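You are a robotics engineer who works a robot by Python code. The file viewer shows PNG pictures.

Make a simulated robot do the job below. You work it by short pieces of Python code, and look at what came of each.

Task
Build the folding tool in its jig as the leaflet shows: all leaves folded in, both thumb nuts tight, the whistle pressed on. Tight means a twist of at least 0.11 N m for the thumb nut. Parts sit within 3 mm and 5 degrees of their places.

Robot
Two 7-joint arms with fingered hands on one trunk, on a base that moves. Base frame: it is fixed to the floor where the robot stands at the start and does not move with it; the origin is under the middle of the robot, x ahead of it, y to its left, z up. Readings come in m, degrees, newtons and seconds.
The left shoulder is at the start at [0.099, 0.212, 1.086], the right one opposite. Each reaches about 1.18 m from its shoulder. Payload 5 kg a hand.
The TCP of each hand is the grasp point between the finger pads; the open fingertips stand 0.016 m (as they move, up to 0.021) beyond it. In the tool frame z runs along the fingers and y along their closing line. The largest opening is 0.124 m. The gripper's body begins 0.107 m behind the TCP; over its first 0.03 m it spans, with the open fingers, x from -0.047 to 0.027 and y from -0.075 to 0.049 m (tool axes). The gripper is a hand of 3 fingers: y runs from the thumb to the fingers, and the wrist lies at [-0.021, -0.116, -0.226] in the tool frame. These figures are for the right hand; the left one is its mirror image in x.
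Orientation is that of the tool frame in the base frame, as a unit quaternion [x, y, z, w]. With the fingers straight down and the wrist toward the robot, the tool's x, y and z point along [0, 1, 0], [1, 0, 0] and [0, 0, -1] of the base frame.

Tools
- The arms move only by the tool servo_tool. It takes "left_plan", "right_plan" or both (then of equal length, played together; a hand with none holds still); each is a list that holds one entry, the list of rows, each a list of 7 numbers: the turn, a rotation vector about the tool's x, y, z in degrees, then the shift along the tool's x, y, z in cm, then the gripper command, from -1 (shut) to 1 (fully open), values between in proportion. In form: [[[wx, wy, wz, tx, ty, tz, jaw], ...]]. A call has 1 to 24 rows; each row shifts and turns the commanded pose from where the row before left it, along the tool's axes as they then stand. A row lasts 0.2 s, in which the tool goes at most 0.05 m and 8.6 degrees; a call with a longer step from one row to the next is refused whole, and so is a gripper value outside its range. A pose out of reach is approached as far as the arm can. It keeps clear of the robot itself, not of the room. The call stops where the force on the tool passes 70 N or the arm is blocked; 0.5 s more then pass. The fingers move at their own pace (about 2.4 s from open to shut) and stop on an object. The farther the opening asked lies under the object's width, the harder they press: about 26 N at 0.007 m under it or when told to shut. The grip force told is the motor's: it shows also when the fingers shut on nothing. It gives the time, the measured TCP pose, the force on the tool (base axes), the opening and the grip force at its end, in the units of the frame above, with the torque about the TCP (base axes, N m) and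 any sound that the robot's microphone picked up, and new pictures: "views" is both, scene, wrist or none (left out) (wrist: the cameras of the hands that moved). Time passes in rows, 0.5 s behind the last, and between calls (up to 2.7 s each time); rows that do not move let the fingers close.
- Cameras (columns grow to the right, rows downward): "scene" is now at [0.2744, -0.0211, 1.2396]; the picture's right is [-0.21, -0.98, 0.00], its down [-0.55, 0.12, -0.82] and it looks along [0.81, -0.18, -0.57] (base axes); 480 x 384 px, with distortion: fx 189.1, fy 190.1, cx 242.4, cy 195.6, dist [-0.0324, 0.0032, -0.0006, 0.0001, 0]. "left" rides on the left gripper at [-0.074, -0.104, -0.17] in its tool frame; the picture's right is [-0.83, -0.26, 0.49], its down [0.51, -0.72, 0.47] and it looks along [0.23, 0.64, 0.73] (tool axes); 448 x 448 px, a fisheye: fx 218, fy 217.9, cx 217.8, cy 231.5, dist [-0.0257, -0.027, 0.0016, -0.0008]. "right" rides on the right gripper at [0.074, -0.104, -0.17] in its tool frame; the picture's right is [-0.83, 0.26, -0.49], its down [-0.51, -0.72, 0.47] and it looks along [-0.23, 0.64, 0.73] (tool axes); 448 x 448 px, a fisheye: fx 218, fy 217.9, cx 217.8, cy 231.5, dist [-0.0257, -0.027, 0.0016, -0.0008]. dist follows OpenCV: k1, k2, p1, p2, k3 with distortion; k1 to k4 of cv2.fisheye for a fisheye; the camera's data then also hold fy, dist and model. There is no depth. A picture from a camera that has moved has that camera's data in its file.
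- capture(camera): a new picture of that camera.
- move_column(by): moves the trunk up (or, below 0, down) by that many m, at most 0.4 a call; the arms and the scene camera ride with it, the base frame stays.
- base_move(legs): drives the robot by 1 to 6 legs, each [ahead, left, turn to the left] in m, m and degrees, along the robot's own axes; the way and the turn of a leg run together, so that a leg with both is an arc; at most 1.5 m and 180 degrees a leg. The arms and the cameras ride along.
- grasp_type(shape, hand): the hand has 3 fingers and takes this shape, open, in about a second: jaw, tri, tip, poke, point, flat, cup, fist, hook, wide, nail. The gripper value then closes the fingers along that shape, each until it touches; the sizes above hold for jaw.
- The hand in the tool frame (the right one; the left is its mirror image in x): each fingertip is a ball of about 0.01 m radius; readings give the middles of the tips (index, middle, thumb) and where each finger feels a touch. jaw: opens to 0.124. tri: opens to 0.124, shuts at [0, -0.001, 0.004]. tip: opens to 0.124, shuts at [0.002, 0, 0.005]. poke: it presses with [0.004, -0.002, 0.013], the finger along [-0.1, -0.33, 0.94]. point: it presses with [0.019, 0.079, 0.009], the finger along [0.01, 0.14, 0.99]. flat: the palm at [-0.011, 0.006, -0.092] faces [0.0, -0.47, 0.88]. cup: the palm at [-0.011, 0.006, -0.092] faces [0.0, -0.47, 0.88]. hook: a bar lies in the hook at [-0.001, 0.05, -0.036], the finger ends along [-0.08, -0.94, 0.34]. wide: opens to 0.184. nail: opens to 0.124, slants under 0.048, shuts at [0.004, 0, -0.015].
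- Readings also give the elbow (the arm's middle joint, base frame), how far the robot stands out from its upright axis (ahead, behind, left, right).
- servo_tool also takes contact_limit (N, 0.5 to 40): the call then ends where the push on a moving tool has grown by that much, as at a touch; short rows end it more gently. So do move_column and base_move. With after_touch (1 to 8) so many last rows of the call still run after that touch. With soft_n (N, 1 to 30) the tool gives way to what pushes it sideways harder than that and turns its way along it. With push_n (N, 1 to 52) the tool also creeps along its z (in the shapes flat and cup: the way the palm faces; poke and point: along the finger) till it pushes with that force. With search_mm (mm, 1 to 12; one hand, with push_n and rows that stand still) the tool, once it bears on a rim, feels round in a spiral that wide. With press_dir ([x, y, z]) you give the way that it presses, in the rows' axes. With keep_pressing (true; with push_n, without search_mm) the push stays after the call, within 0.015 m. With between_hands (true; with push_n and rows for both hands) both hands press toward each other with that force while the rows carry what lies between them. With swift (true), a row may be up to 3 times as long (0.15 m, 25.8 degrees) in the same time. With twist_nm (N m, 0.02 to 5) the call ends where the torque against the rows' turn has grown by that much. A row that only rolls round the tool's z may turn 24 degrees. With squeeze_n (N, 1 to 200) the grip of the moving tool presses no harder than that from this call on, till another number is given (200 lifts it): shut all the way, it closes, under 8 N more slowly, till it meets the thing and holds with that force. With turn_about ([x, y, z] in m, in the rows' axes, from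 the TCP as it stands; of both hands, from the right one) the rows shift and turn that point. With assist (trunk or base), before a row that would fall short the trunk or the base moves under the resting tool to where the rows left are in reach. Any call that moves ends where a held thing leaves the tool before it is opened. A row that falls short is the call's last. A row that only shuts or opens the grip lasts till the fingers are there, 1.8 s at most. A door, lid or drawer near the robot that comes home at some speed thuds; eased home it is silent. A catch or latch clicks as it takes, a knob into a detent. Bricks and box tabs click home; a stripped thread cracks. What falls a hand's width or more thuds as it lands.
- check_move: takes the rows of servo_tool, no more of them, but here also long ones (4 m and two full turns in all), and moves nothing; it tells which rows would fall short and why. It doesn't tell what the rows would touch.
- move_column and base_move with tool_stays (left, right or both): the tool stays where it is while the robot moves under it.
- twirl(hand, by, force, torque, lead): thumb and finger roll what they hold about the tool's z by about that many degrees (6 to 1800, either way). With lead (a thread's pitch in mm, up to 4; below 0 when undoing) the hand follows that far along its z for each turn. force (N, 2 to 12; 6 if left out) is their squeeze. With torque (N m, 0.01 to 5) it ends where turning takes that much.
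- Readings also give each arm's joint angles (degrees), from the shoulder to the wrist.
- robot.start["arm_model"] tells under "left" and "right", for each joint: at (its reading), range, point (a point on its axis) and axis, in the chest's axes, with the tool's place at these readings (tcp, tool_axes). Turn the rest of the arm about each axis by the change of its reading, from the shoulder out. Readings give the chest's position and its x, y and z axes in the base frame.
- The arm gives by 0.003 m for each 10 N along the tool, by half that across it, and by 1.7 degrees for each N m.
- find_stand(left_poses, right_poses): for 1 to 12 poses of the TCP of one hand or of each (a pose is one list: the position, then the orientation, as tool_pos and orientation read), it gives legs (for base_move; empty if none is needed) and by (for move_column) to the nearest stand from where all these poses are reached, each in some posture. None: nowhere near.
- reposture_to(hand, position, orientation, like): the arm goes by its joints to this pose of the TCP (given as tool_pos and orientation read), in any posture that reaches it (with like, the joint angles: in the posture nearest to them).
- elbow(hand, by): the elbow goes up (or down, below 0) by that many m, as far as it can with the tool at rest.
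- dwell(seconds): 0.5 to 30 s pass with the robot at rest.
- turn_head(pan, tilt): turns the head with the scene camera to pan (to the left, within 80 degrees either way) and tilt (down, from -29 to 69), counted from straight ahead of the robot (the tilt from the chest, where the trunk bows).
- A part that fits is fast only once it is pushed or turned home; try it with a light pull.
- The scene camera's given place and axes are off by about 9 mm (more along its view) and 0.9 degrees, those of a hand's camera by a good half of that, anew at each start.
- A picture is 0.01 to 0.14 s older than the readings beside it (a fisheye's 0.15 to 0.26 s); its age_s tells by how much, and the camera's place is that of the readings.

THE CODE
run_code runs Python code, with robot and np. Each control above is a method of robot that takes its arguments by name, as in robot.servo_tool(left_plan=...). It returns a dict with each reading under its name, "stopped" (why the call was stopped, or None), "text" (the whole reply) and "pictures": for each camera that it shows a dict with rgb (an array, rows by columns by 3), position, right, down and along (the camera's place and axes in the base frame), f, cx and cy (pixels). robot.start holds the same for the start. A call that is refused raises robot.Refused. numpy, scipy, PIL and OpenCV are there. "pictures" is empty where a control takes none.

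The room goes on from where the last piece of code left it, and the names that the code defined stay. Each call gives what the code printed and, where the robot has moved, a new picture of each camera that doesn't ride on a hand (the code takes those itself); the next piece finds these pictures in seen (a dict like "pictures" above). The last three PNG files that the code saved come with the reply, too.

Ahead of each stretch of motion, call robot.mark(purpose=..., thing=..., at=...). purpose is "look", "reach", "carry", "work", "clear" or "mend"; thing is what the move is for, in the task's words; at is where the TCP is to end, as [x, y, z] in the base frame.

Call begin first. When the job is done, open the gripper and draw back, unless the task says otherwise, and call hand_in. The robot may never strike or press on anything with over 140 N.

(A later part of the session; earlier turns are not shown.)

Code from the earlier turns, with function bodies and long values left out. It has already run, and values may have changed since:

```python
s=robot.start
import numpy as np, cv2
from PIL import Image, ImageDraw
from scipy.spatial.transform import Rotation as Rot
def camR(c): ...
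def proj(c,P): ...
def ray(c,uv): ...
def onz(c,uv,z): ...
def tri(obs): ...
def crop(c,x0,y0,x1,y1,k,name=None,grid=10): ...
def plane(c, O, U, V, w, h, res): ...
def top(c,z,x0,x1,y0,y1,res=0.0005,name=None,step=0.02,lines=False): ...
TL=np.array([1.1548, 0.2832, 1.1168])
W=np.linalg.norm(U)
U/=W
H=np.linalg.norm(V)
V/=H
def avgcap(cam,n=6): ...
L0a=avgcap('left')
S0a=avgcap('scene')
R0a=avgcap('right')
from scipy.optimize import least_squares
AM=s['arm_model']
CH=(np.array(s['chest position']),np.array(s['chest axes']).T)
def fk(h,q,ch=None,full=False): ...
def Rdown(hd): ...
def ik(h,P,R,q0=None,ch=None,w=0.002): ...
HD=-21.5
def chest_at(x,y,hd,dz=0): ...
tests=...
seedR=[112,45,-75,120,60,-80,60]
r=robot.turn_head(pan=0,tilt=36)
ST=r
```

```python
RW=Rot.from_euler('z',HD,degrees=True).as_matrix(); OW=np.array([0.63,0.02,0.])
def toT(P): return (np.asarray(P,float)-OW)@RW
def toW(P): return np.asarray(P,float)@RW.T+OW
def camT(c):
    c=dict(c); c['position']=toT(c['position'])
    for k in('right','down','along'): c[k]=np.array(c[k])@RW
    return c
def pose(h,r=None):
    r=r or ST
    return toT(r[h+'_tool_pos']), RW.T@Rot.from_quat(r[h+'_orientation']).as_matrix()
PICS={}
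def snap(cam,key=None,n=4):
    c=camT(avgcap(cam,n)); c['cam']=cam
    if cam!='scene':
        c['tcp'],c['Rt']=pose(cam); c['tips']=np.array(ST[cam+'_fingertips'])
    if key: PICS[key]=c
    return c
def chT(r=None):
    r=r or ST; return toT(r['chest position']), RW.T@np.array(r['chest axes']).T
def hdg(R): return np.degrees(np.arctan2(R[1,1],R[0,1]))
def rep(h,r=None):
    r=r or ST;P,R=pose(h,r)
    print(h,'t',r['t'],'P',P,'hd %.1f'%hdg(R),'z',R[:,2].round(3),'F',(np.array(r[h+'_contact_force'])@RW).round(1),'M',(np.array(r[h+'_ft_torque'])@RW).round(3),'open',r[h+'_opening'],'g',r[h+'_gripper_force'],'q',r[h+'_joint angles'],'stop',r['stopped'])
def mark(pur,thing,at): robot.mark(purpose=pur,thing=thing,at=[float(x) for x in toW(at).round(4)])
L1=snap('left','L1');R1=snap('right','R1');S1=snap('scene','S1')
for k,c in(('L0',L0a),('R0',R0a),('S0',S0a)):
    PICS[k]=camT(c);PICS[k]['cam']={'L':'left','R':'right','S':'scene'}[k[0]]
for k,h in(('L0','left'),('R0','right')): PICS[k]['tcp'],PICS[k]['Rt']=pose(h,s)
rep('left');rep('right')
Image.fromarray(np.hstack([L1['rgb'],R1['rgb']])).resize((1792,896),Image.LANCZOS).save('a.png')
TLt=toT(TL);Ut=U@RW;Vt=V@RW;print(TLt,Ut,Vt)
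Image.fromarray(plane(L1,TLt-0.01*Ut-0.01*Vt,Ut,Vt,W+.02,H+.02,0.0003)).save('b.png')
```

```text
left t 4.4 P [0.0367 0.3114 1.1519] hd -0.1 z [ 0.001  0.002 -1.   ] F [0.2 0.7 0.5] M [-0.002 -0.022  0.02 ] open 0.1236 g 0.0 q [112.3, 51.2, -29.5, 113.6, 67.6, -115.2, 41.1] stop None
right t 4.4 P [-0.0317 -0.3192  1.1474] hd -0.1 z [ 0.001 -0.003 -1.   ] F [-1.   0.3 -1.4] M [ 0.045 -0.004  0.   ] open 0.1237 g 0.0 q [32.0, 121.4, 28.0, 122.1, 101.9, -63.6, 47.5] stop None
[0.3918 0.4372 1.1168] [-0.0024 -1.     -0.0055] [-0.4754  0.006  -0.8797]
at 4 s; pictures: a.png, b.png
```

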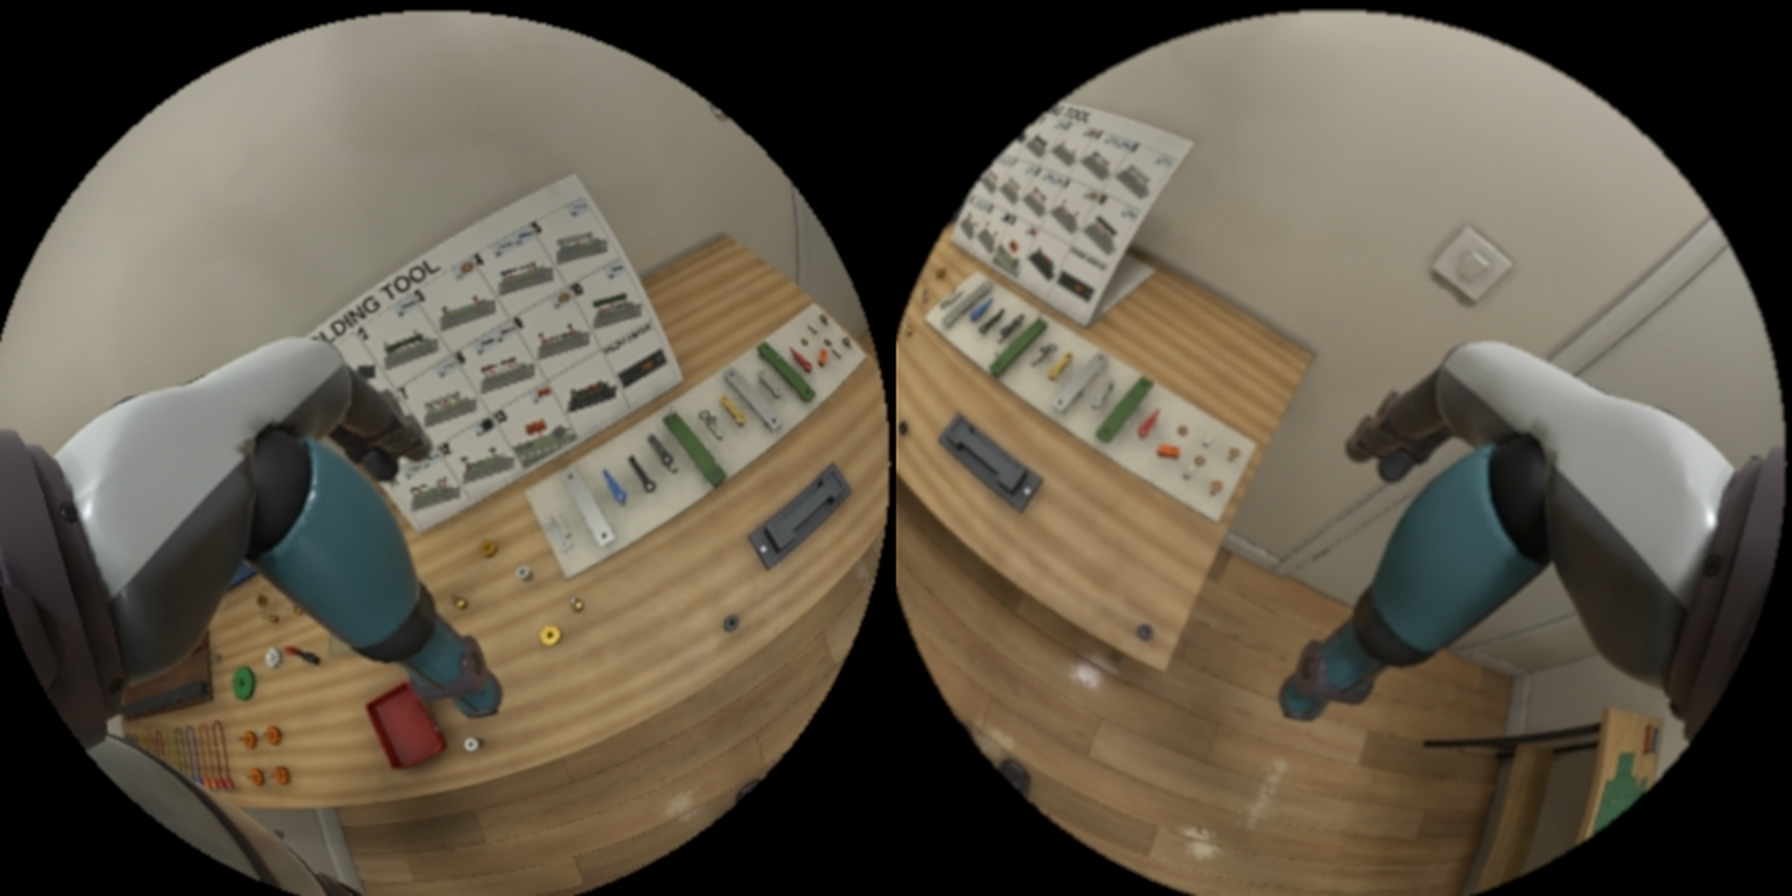

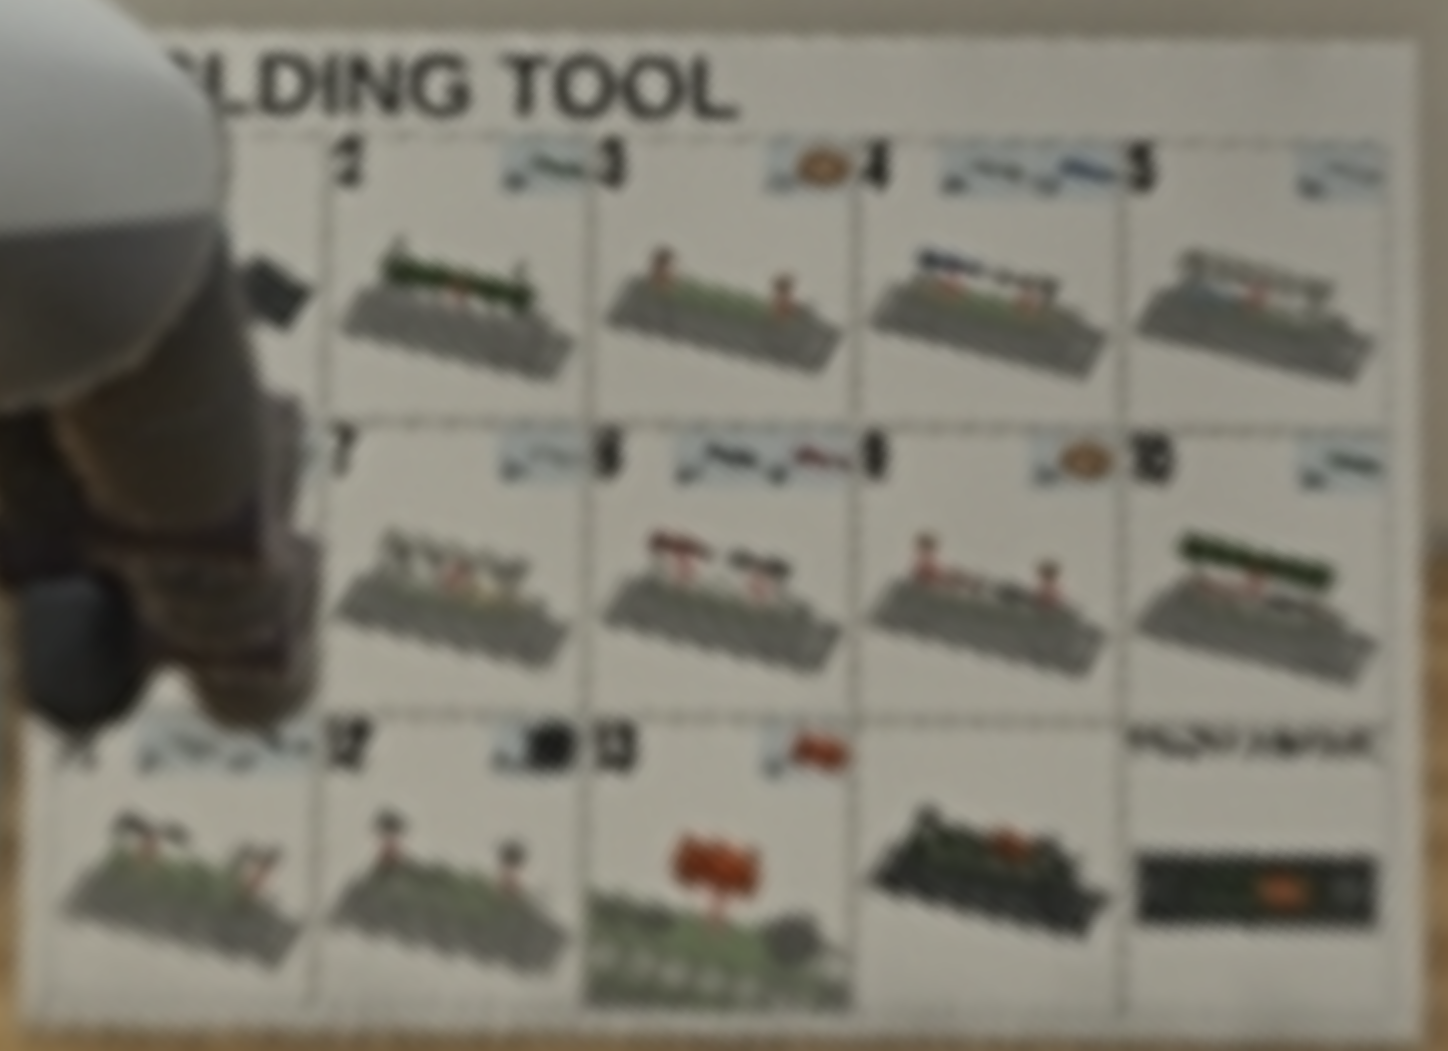

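```python
def camtool(c):
    Rt=c['Rt'];return Rt.T@(c['position']-c['tcp']), Rt.T@camR(c)
CT={'left':camtool(L1),'right':camtool(R1)}
print(CT)
def vcam(h,P,R):
    c=dict(L1 if h=='left' else R1);t,Rc=CT[h];c['position']=P+R@t;M=R@Rc
    c['right'],c['down'],c['along']=M.T;return c
Nt=np.cross(Vt,Ut);Nt*=np.sign(Nt[2]);print(Nt)
def handpts(h):
    sx=-1 if h=='left' else 1
    pts=[((0,0,0.004),0.025),((0,0.04,-0.04),0.035),((0,0.035,-0.08),0.04),((0,-0.04,-0.05),0.03),((0,-0.02,-0.12),0.065),((0.074,-0.104,-0.17),0.035),((-0.021,-0.116,-0.226),0.06),((-0.01,-0.07,-0.17),0.055)]
    return [(np.array(a)*[sx,1,1],b) for a,b in pts]
def clear(h,P,R):
    d=[]
    for a,b in handpts(h):
        X=P+R@a; d.append(min((X-TLt)@Nt-b, X[2]-0.89-b))
    return min(d)
def viewcost(x,targets):
    P=x[:3];R=Rot.from_rotvec(x[3:]).as_matrix()@Rdown(0)
    c=vcam('left',P,R);cost=0;rs=[]
    for u,v in targets:
        X=TLt+u*Ut+v*Vt;uv=proj(c,[X,X+Ut*.001,X+Vt*.001])
        J=np.array([uv[1]-uv[0],uv[2]-uv[0]]);sv=np.linalg.svd(J)[1];rs.append(1/max(np.sqrt(sv[0]*sv[1]),1e-2))
        rr=np.hypot(*(uv[0]-[218,231]));cost+=max(0,rr-185)**2*0.002
        cost+=max(0,min(250-uv[0][0],uv[0][1]-140))**2*0.002
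    return cost+np.mean(np.array(rs)**2)+max(0,0.035-clear('left',P,R))**2*1e4+0.1*np.sum(x[3:]**2),rs
from scipy.optimize import minimize
sols={}
for nm,tg,y0 in(('A',[(0.05,0.125),(0.05,0.16),(0.05,0.21),(0.05,0.25),(0.21,0.13),(0.21,0.25),(0.13,0.07)],0.42),('B',[(0.29,0.04),(0.29,0.08),(0.21,0.125),(0.21,0.16),(0.37,0.26),(0.37,0.16),(0.29,0.25)],0.27)):
    best=min((minimize(lambda x:viewcost(x,tg)[0],np.r_[0.2,y0,0.97,0,0,a],method='Nelder-Mead',options=dict(maxiter=3000,adaptive=True)) for a in(0,0.5)),key=lambda r:r.fun)
    x=best.x;P=x[:3];R=Rot.from_rotvec(x[3:]).as_matrix()@Rdown(0);sols[nm]=(P,R)
    print(nm,P,np.degrees(x[3:]),np.round(viewcost(x,tg)[1],2),clear('left',P,R),vcam('left',P,R)['position'],ik('left',P,R,ch=chT()))
```

```text
{'left': (array([-0.0748, -0.1046, -0.1729]), array([[-0.8313,  0.5055,  0.2313],
       [-0.262 , -0.7233,  0.6389],
       [ 0.4902,  0.4705,  0.7337]])), 'right': (array([ 0.0741, -0.103 , -0.1699]), array([[-0.8313, -0.5057, -0.2305],
       [ 0.2609, -0.7213,  0.6417],
       [-0.4907,  0.4733,  0.7315]]))}
[-0.8798 -0.0005  0.4754]
A [0.2345 0.4148 0.9576] [ -2.7737 -21.6455  31.5898] [1.18 1.17 1.23 1.33 1.11 1.27 1.11] 0.0347192673413242 [0.1271 0.287  1.094 ] (array([114.1881,  62.3882, -69.8631, 105.095 ,  34.5357, -76.7624,  77.9064]), np.float64(6.276707018573948e-07), np.float64(38.23757083994812))
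B [0.2327 0.2335 0.9536] [ -2.0491 -15.519   47.3207] [1.01 0.92 1.17 1.21 1.29 0.94 1.24] 0.03474044500086217 [0.1756 0.0936 1.1072] (array([136.6618,  41.965 , -97.2409, 101.385 ,  47.5847, -95.9072, 107.2876]), np.float64(2.3820264925914604e-06), np.float64(19.092846660324938))
at 4 s; pictures: none, as the robot has not moved
```

```python
from scipy.spatial.transform import Slerp
from scipy.interpolate import PchipInterpolator
JAW={'left':1.0,'right':1.0}
def jv(o): return float(np.clip(2*o/0.124-1,-1,1))
def mkpath(P0,R0,wps,vmax=0.04,wmax=7.5,n=None,round_=0.02):
    # smooth path through waypoints (P,R); returns list of poses, eased in and out
    Ps=[P0]+[np.array(w[0],float) for w in wps];Rs=[R0]+[w[1] for w in wps]
    L=[0]
    for i in range(1,len(Ps)):
        L.append(L[-1]+max(np.linalg.norm(Ps[i]-Ps[i-1])/vmax,np.degrees(Rot.from_matrix(Rs[i]@Rs[i-1].T).magnitude())/wmax,1e-4))
    L=np.array(L);sl=Slerp(L,Rot.from_matrix(np.array(Rs)))
    f=PchipInterpolator(L,np.array(Ps)) if len(Ps)>2 else (lambda t:Ps[0]+np.outer(np.atleast_1d(t)/L[-1],Ps[1]-Ps[0]))
    N=n or max(1,int(np.ceil(L[-1]))+(2 if L[-1]>2 else 0))
    while True:
        w=np.ones(N)
        if N>=5: w[0]=w[-1]=0.35;w[1]=w[-2]=0.75
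        elif N>=3: w[0]=w[-1]=0.6
        t=np.clip(np.cumsum(w)/w.sum()*L[-1],0,L[-1]);PP=np.array(f(t));RR=sl(t).as_matrix()
        d=np.linalg.norm(np.diff(np.vstack([P0,PP]),axis=0),axis=1).max()
        if d<0.048 or n: break
        N+=1
    return list(zip(PP,RR))
def torows(P0,R0,poses,jaws):
    rows=[]
    for (P,R),j in zip(poses,jaws):
        w=np.degrees(Rot.from_matrix(R0.T@R).as_rotvec());t=R0.T@(P-P0)*100
        rows.append([float(x) for x in np.r_[w,t,j]]);P0,R0=P,R
    return rows
LOG=[]
def servo(**kw):
    global ST
    r=robot.servo_tool(**kw);ST=r;LOG.append((kw,{k:v for k,v in r.items() if k!='pictures'}));return r
def go(h,wps,jaw=None,vmax=0.04,wmax=7.5,n=None,hold=0,start=None,quiet=False,jaw_from=0,**kw):
    P0,R0=start or pose(h)
    poses=mkpath(P0,R0,wps,vmax,wmax,n);poses+=[poses[-1]]*hold
    j0=JAW[h]
    if jaw is not None: JAW[h]=jaw
    rows=torows(P0,R0,poses,[j0 if i<jaw_from else JAW[h] for i in range(len(poses))])
    for i in range(0,len(rows),24):
        r=servo(**{h+'_plan':[rows[i:i+24]]},**kw)
        if r['stopped']: break
    if not quiet:
        rep(h);P,R=pose(h);print('   err mm',((P-poses[-1][0])*1000).round(1),'deg',np.degrees(Rot.from_matrix(R@poses[-1][1].T).as_rotvec()).round(2),'rows',len(rows))
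    return r
def chk(h,wps,**kw):
    P0,R0=pose(h);poses=mkpath(P0,R0,wps,**kw);rows=torows(P0,R0,poses,[JAW[h]]*len(poses))
    print(len(rows),robot.check_move(**{h+'_plan':[rows[:24]]})['text']);return poses
ps=chk('left',[sols['A']]);print([round(clear('left',*q),3) for q in ps])
mark('look','leaflet',sols['A'][0])
r=go('left',[sols['A']],jaw=jv(0.03))
print(r['text'])
L2=snap('left','L2')
crop(L2,0,0,448,448,2,'a.png',grid=50)
Image.fromarray(plane(L2,TLt-0.01*Ut-0.01*Vt,Ut,Vt,W+.02,H+.02,0.0003)).save('b.png')
```

```text
10 every row is in reach
left fingertips at the last pose, as now bent (base frame): [[1.068, 0.325, 0.98], [1.064, 0.349, 0.975], [0.934, 0.306, 0.932]]
[np.float64(0.225), np.float64(0.207), np.float64(0.183), np.float64(0.159), np.float64(0.136), np.float64(0.112), np.float64(0.089), np.float64(0.065), np.float64(0.046), np.float64(0.035)]
left t 6.9 P [0.2351 0.4161 0.9571] hd 33.5 z [ 0.364  0.056 -0.93 ] F [0.1 0.3 0.7] M [-0.009 -0.004 -0.02 ] open 0.0309 g 0.0 q [96.9, 56.8, -45.9, 105.0, 28.7, -82.6, 68.0] stop None
   err mm [ 0.7  1.4 -0.5] deg [ 0.03 -0.05 -0.06] rows 10
t: 6.9
left_tool_pos: [1.0013, 0.321, 0.9571]
left_orientation: [0.629, 0.755, 0.085, 0.167]
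left_contact_force: [0.2, 0.2, 0.7]
left_ft_torque: [-0.01, 0.0, -0.02]
left_opening: 0.0309
left_gripper_force: 0.0
left_shape: jaw
left_fingertips: [[-0.0081, 0.0235, 0.0045], [0.0167, 0.0239, 0.0041], [-0.0007, -0.0237, 0.0038]]
left_joint angles: [96.9, 56.8, -45.9, 105.0, 28.7, -82.6, 68.0]
left_elbow: [0.5814, 0.682, 0.9695]
right_tool_pos: [0.4833, -0.2652, 1.1476]
right_orientation: [0.827, 0.563, 0.0, -0.001]
right_contact_force: [-0.1, -0.2, 1.5]
right_ft_torque: [0.01, 0.0, -0.02]
right_opening: 0.1237
right_gripper_force: 0.1
right_shape: jaw
right_fingertips: [[0.0085, 0.0709, 0.0039], [-0.0157, 0.0717, 0.0047], [0.0008, -0.0724, 0.0018]]
right_joint angles: [32.2, 121.4, 28.1, 122.0, 102.0, -63.7, 47.4]
right_elbow: [-0.0552, -0.366, 1.3459]
left joints allow a turn about the tool's z of: [230.0, -110.0]
trunk travel left (down, up): [-0.275, 0.288]
robot x, y, heading: [0.0301, 0.2585, -21.5]
stands out: [0.926, 0.298, 0.693, 0.708]
chest position: [0.1065, 0.2276, 1.097]
chest axes: [[0.7501, -0.2966, -0.5911], [0.3677, 0.93, -0.0001], [0.5497, -0.2173, 0.8066]]
head pan, tilt: [-0.1, 36.0]
at 7 s; pictures: scene, a.png, b.png
```

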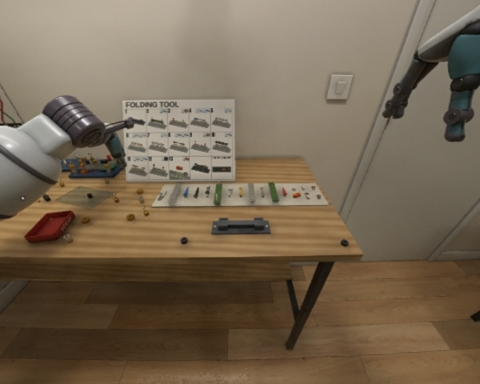

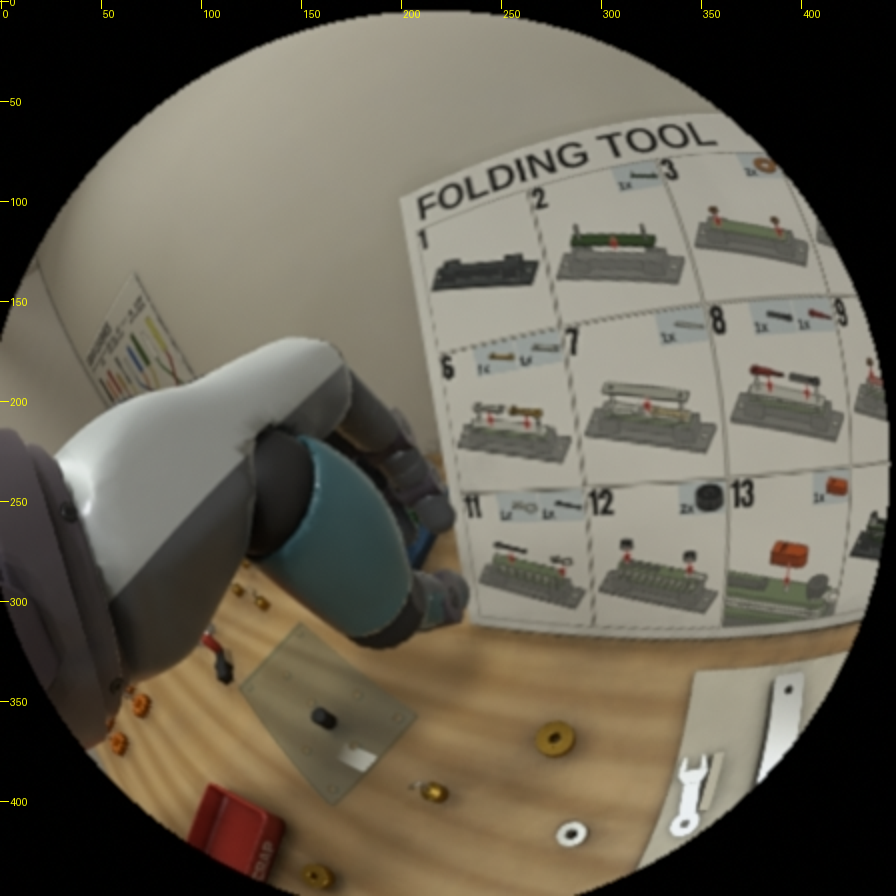

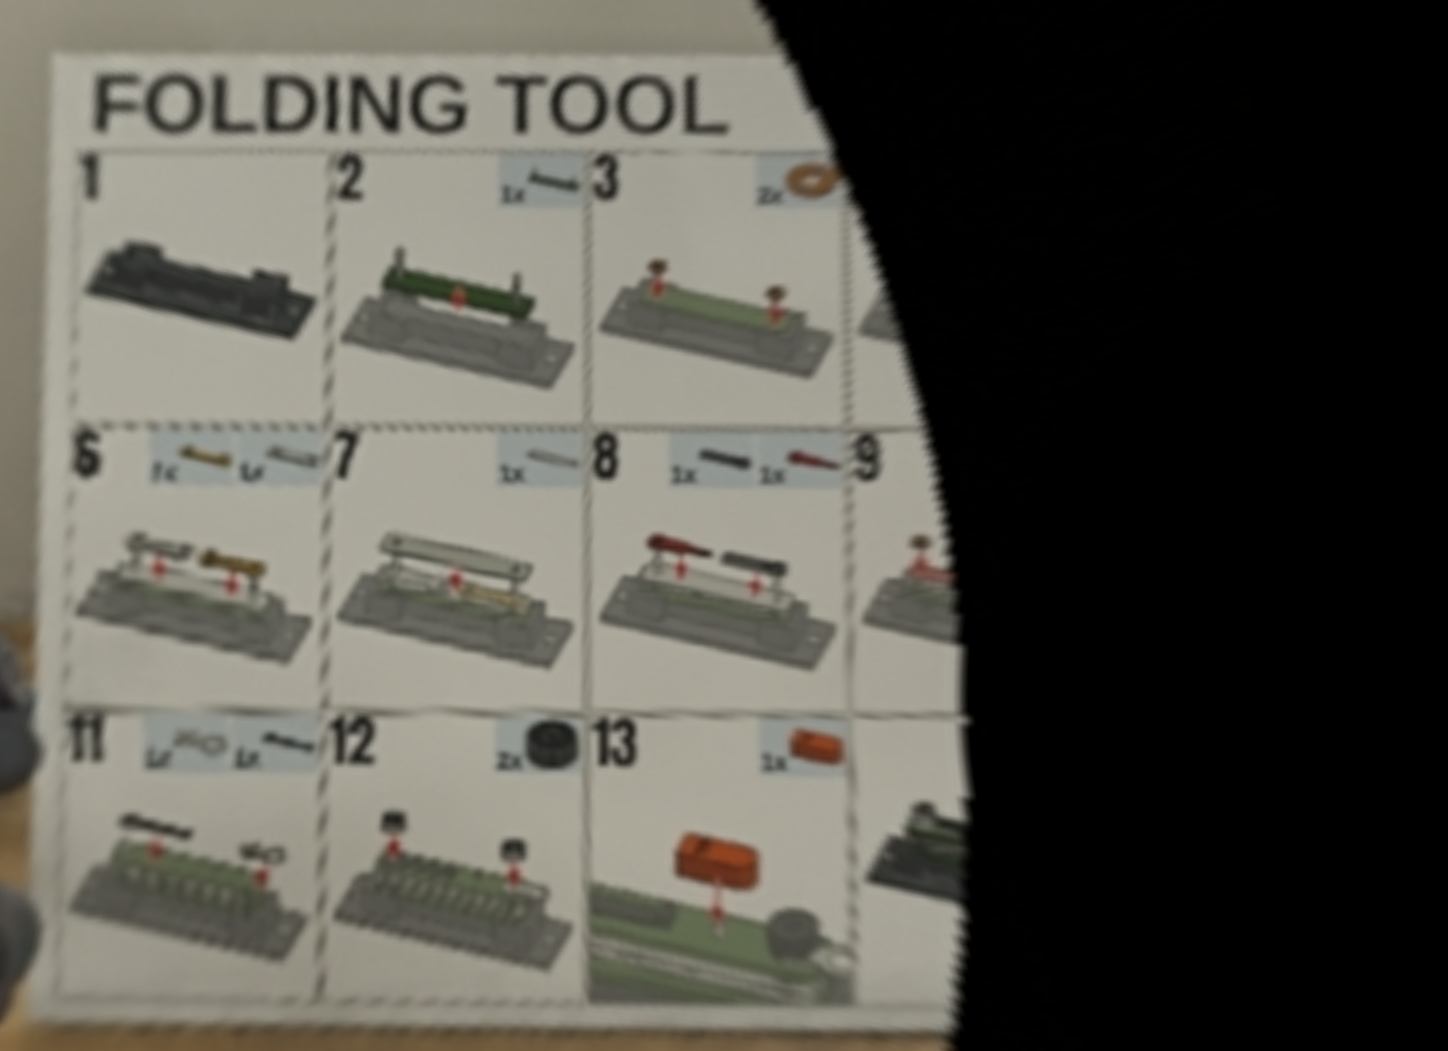

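```python
L2=snap('left','L2',n=12)
def panel(c,i,j,res=0.00012,m=0.004):
    u0=0.0105+j*0.0778-m;v0=0.033+i*0.085-m
    im=plane(c,TLt+u0*Ut+v0*Vt,Ut,Vt,0.0778+2*m,0.085+2*m,res).astype(float)
    im=im+1.0*(im-cv2.GaussianBlur(im,(0,0),0.001/res))
    return np.clip(im*1.35,0,255).astype(np.uint8)
Image.fromarray(np.vstack([np.hstack([panel(L2,1,0),panel(L2,1,1)]),np.hstack([panel(L2,2,0),panel(L2,2,1)])])).save('a.png')
Image.fromarray(np.vstack([np.hstack([panel(L2,0,1),panel(L2,0,2)]),np.hstack([panel(L2,1,2),panel(L2,2,2)])])).save('b.png')
crop(L2,320,325,430,435,9,'c.png')
```

```text
at 7 s; pictures: a.png, b.png, c.png
```

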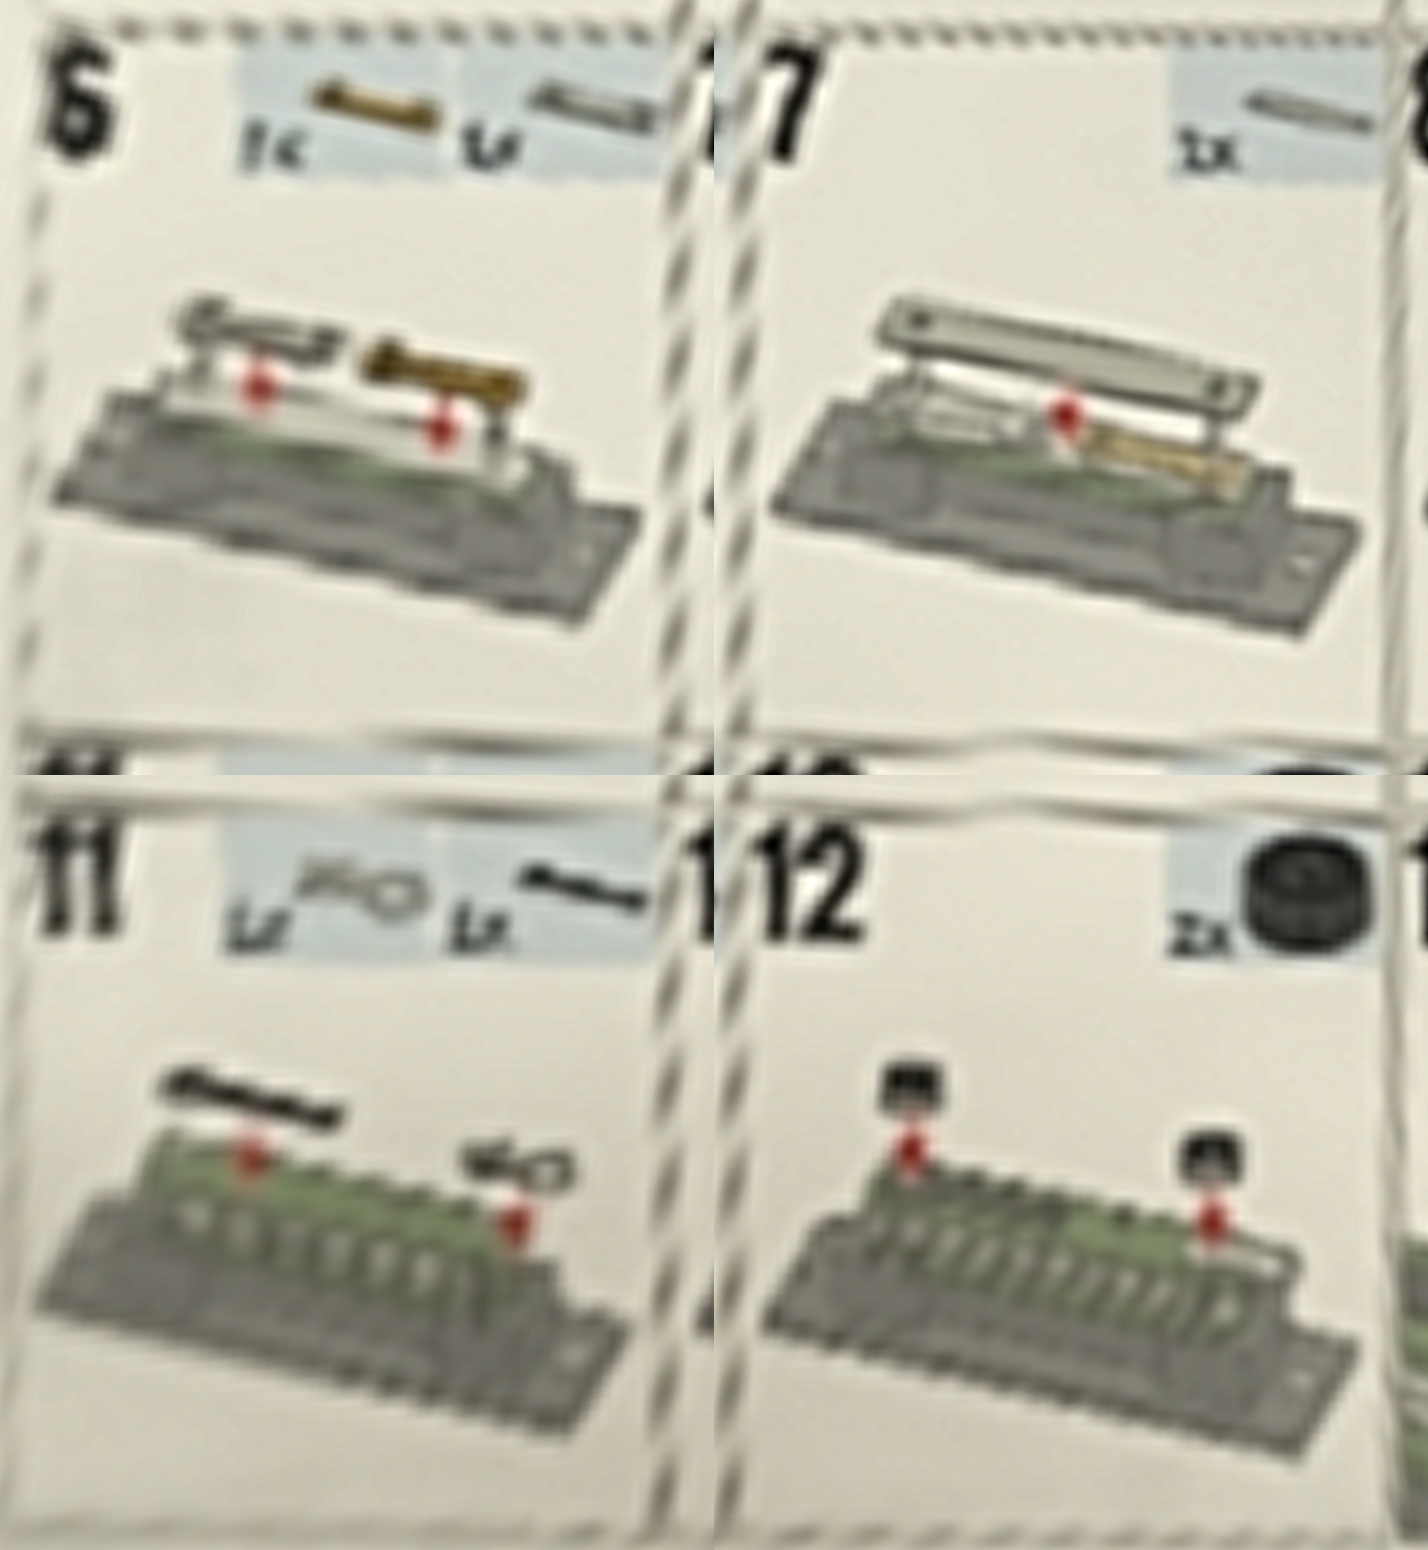

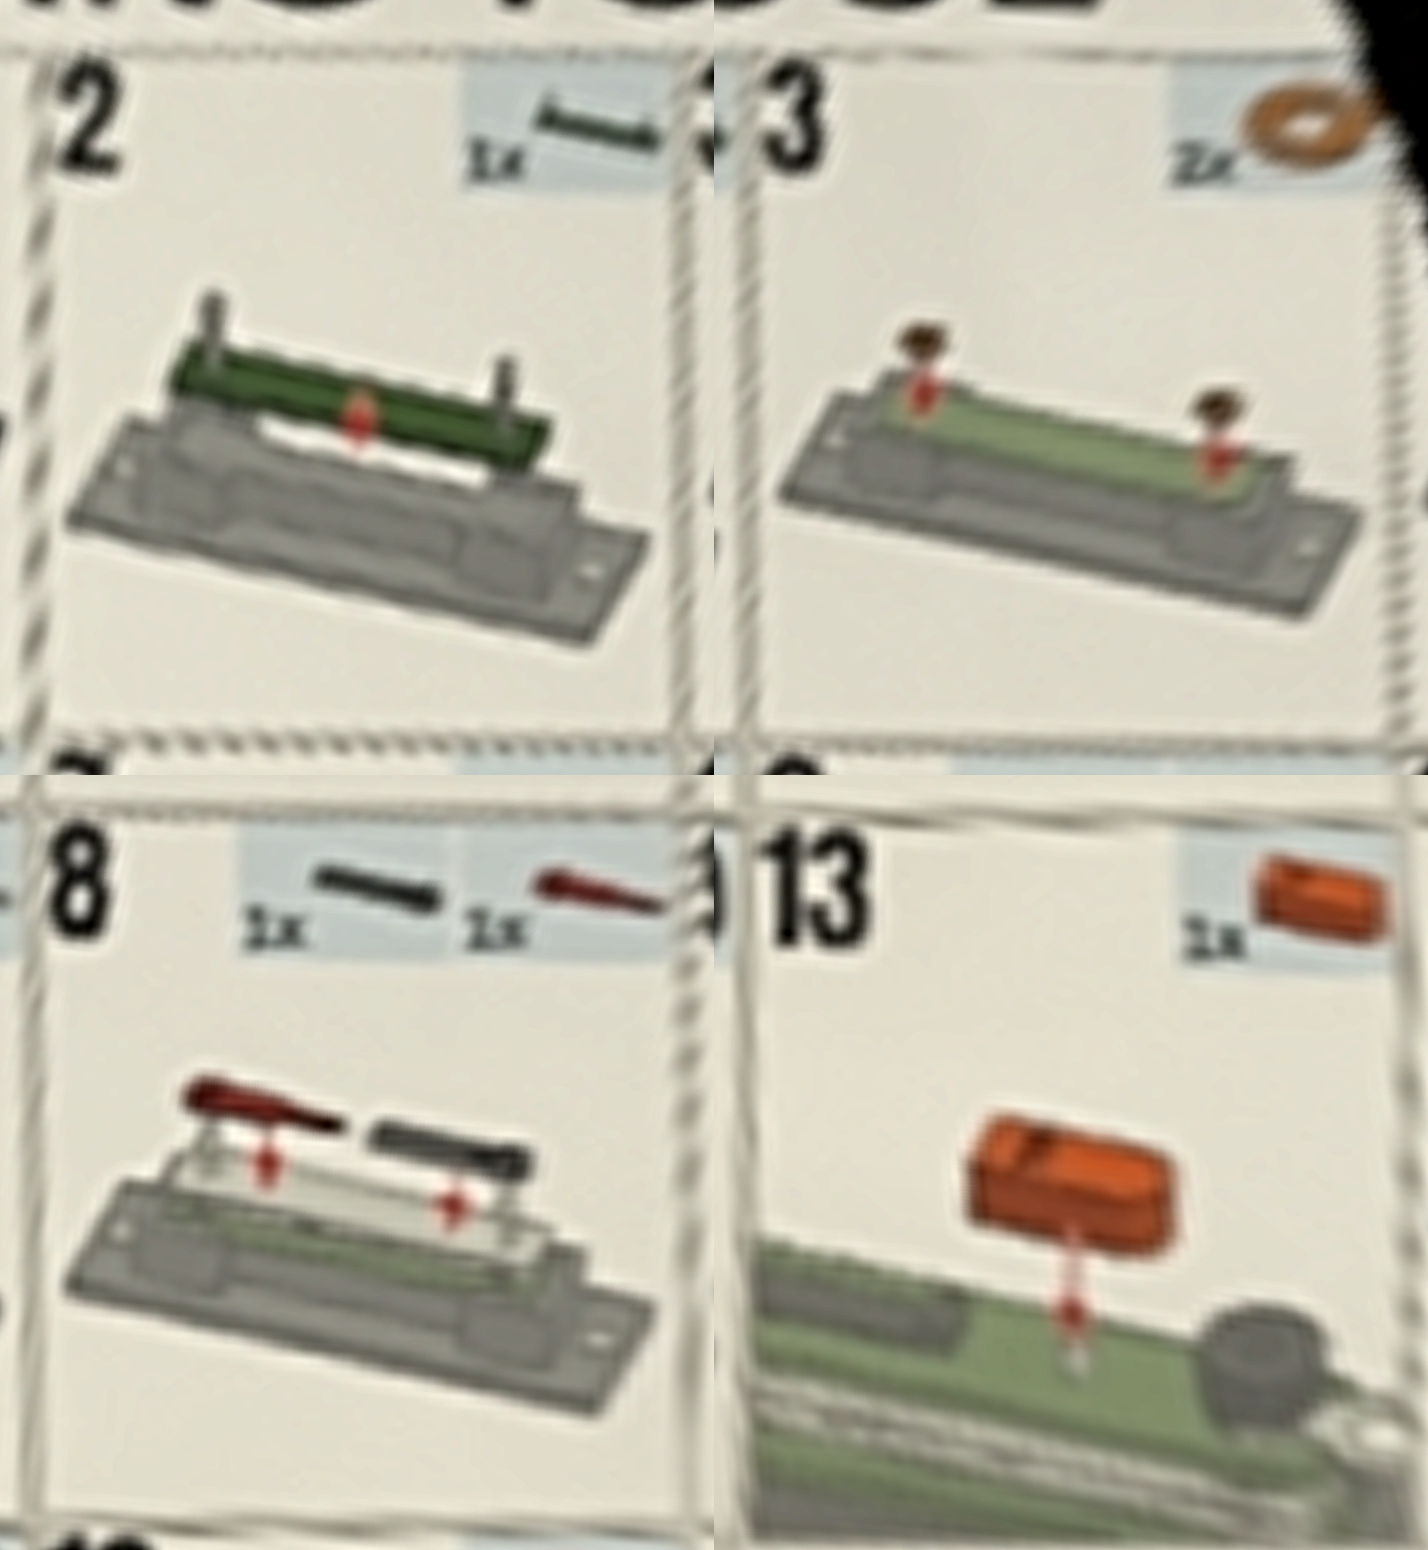

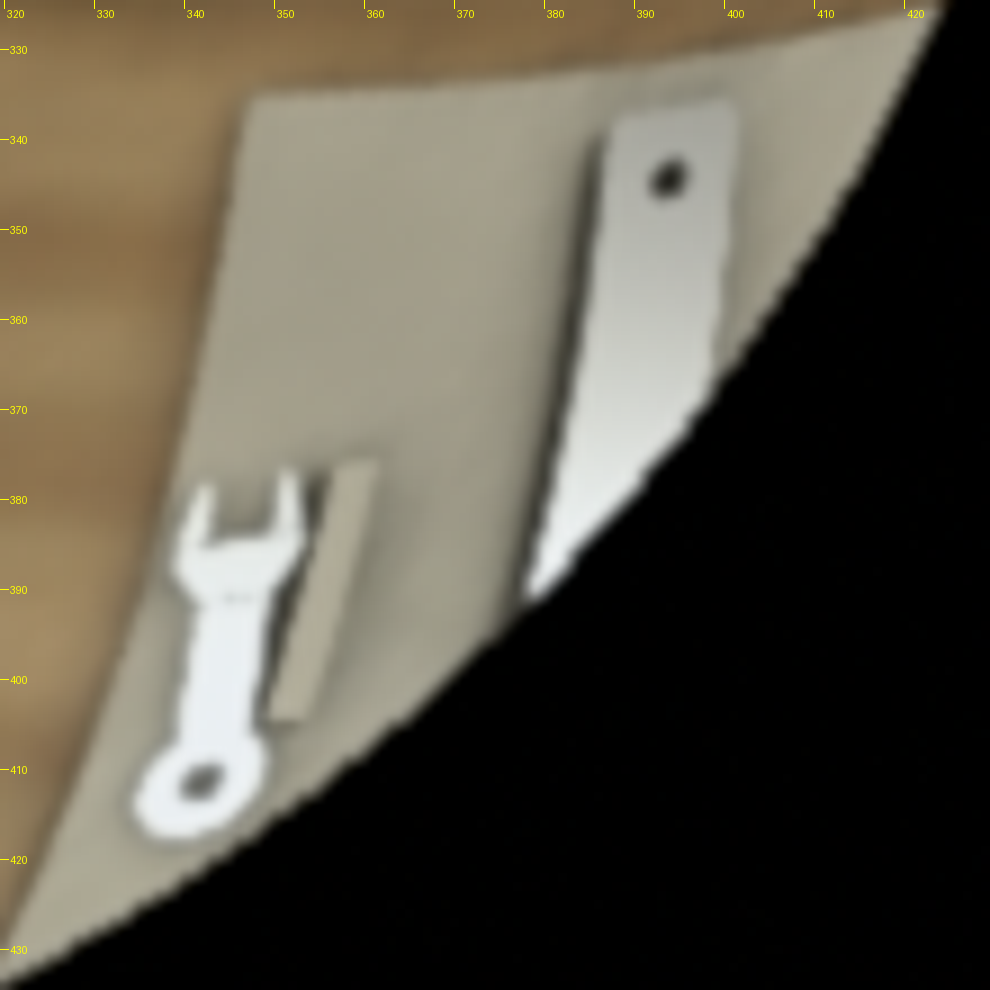

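```python
ps=chk('left',[sols['B']]);print([round(float(clear('left',*q)),3) for q in ps])
mark('look','leaflet',sols['B'][0])
r=go('left',[sols['B']])
print(r['left_elbow'])
L3=snap('left','L3',n=12)
crop(L3,0,0,448,448,2,'a.png',grid=50)
Image.fromarray(np.vstack([np.hstack([panel(L3,0,3),panel(L3,0,4)]),np.hstack([panel(L3,1,3),panel(L3,1,4)])])).save('b.png')
Image.fromarray(np.vstack([np.hstack([panel(L3,1,2),panel(L3,2,2)]),np.hstack([panel(L3,2,3),panel(L3,2,4)])])).save('c.png')
```

```text
7 every row is in reach
left fingertips at the last pose, as now bent (base frame): [[0.956, 0.154, 0.958], [0.946, 0.176, 0.954], [0.91, 0.14, 0.947]]
[0.034, 0.034, 0.034, 0.034, 0.035, 0.035, 0.035]
left t 8.7 P [0.2328 0.2319 0.9558] hd 48.8 z [ 0.255  0.07  -0.964] F [ 0.5  0.3 -0.3] M [0.024 0.02  0.02 ] open 0.0296 g 0.0 q [104.4, 34.8, -52.5, 101.4, 20.1, -112.0, 83.4] stop None
   err mm [ 0.1 -1.6  2.2] deg [-0.23 -0.18  0.16] rows 7
[0.6512, 0.5057, 0.9551]
at 9 s; pictures: scene, a.png, b.png, c.png
```

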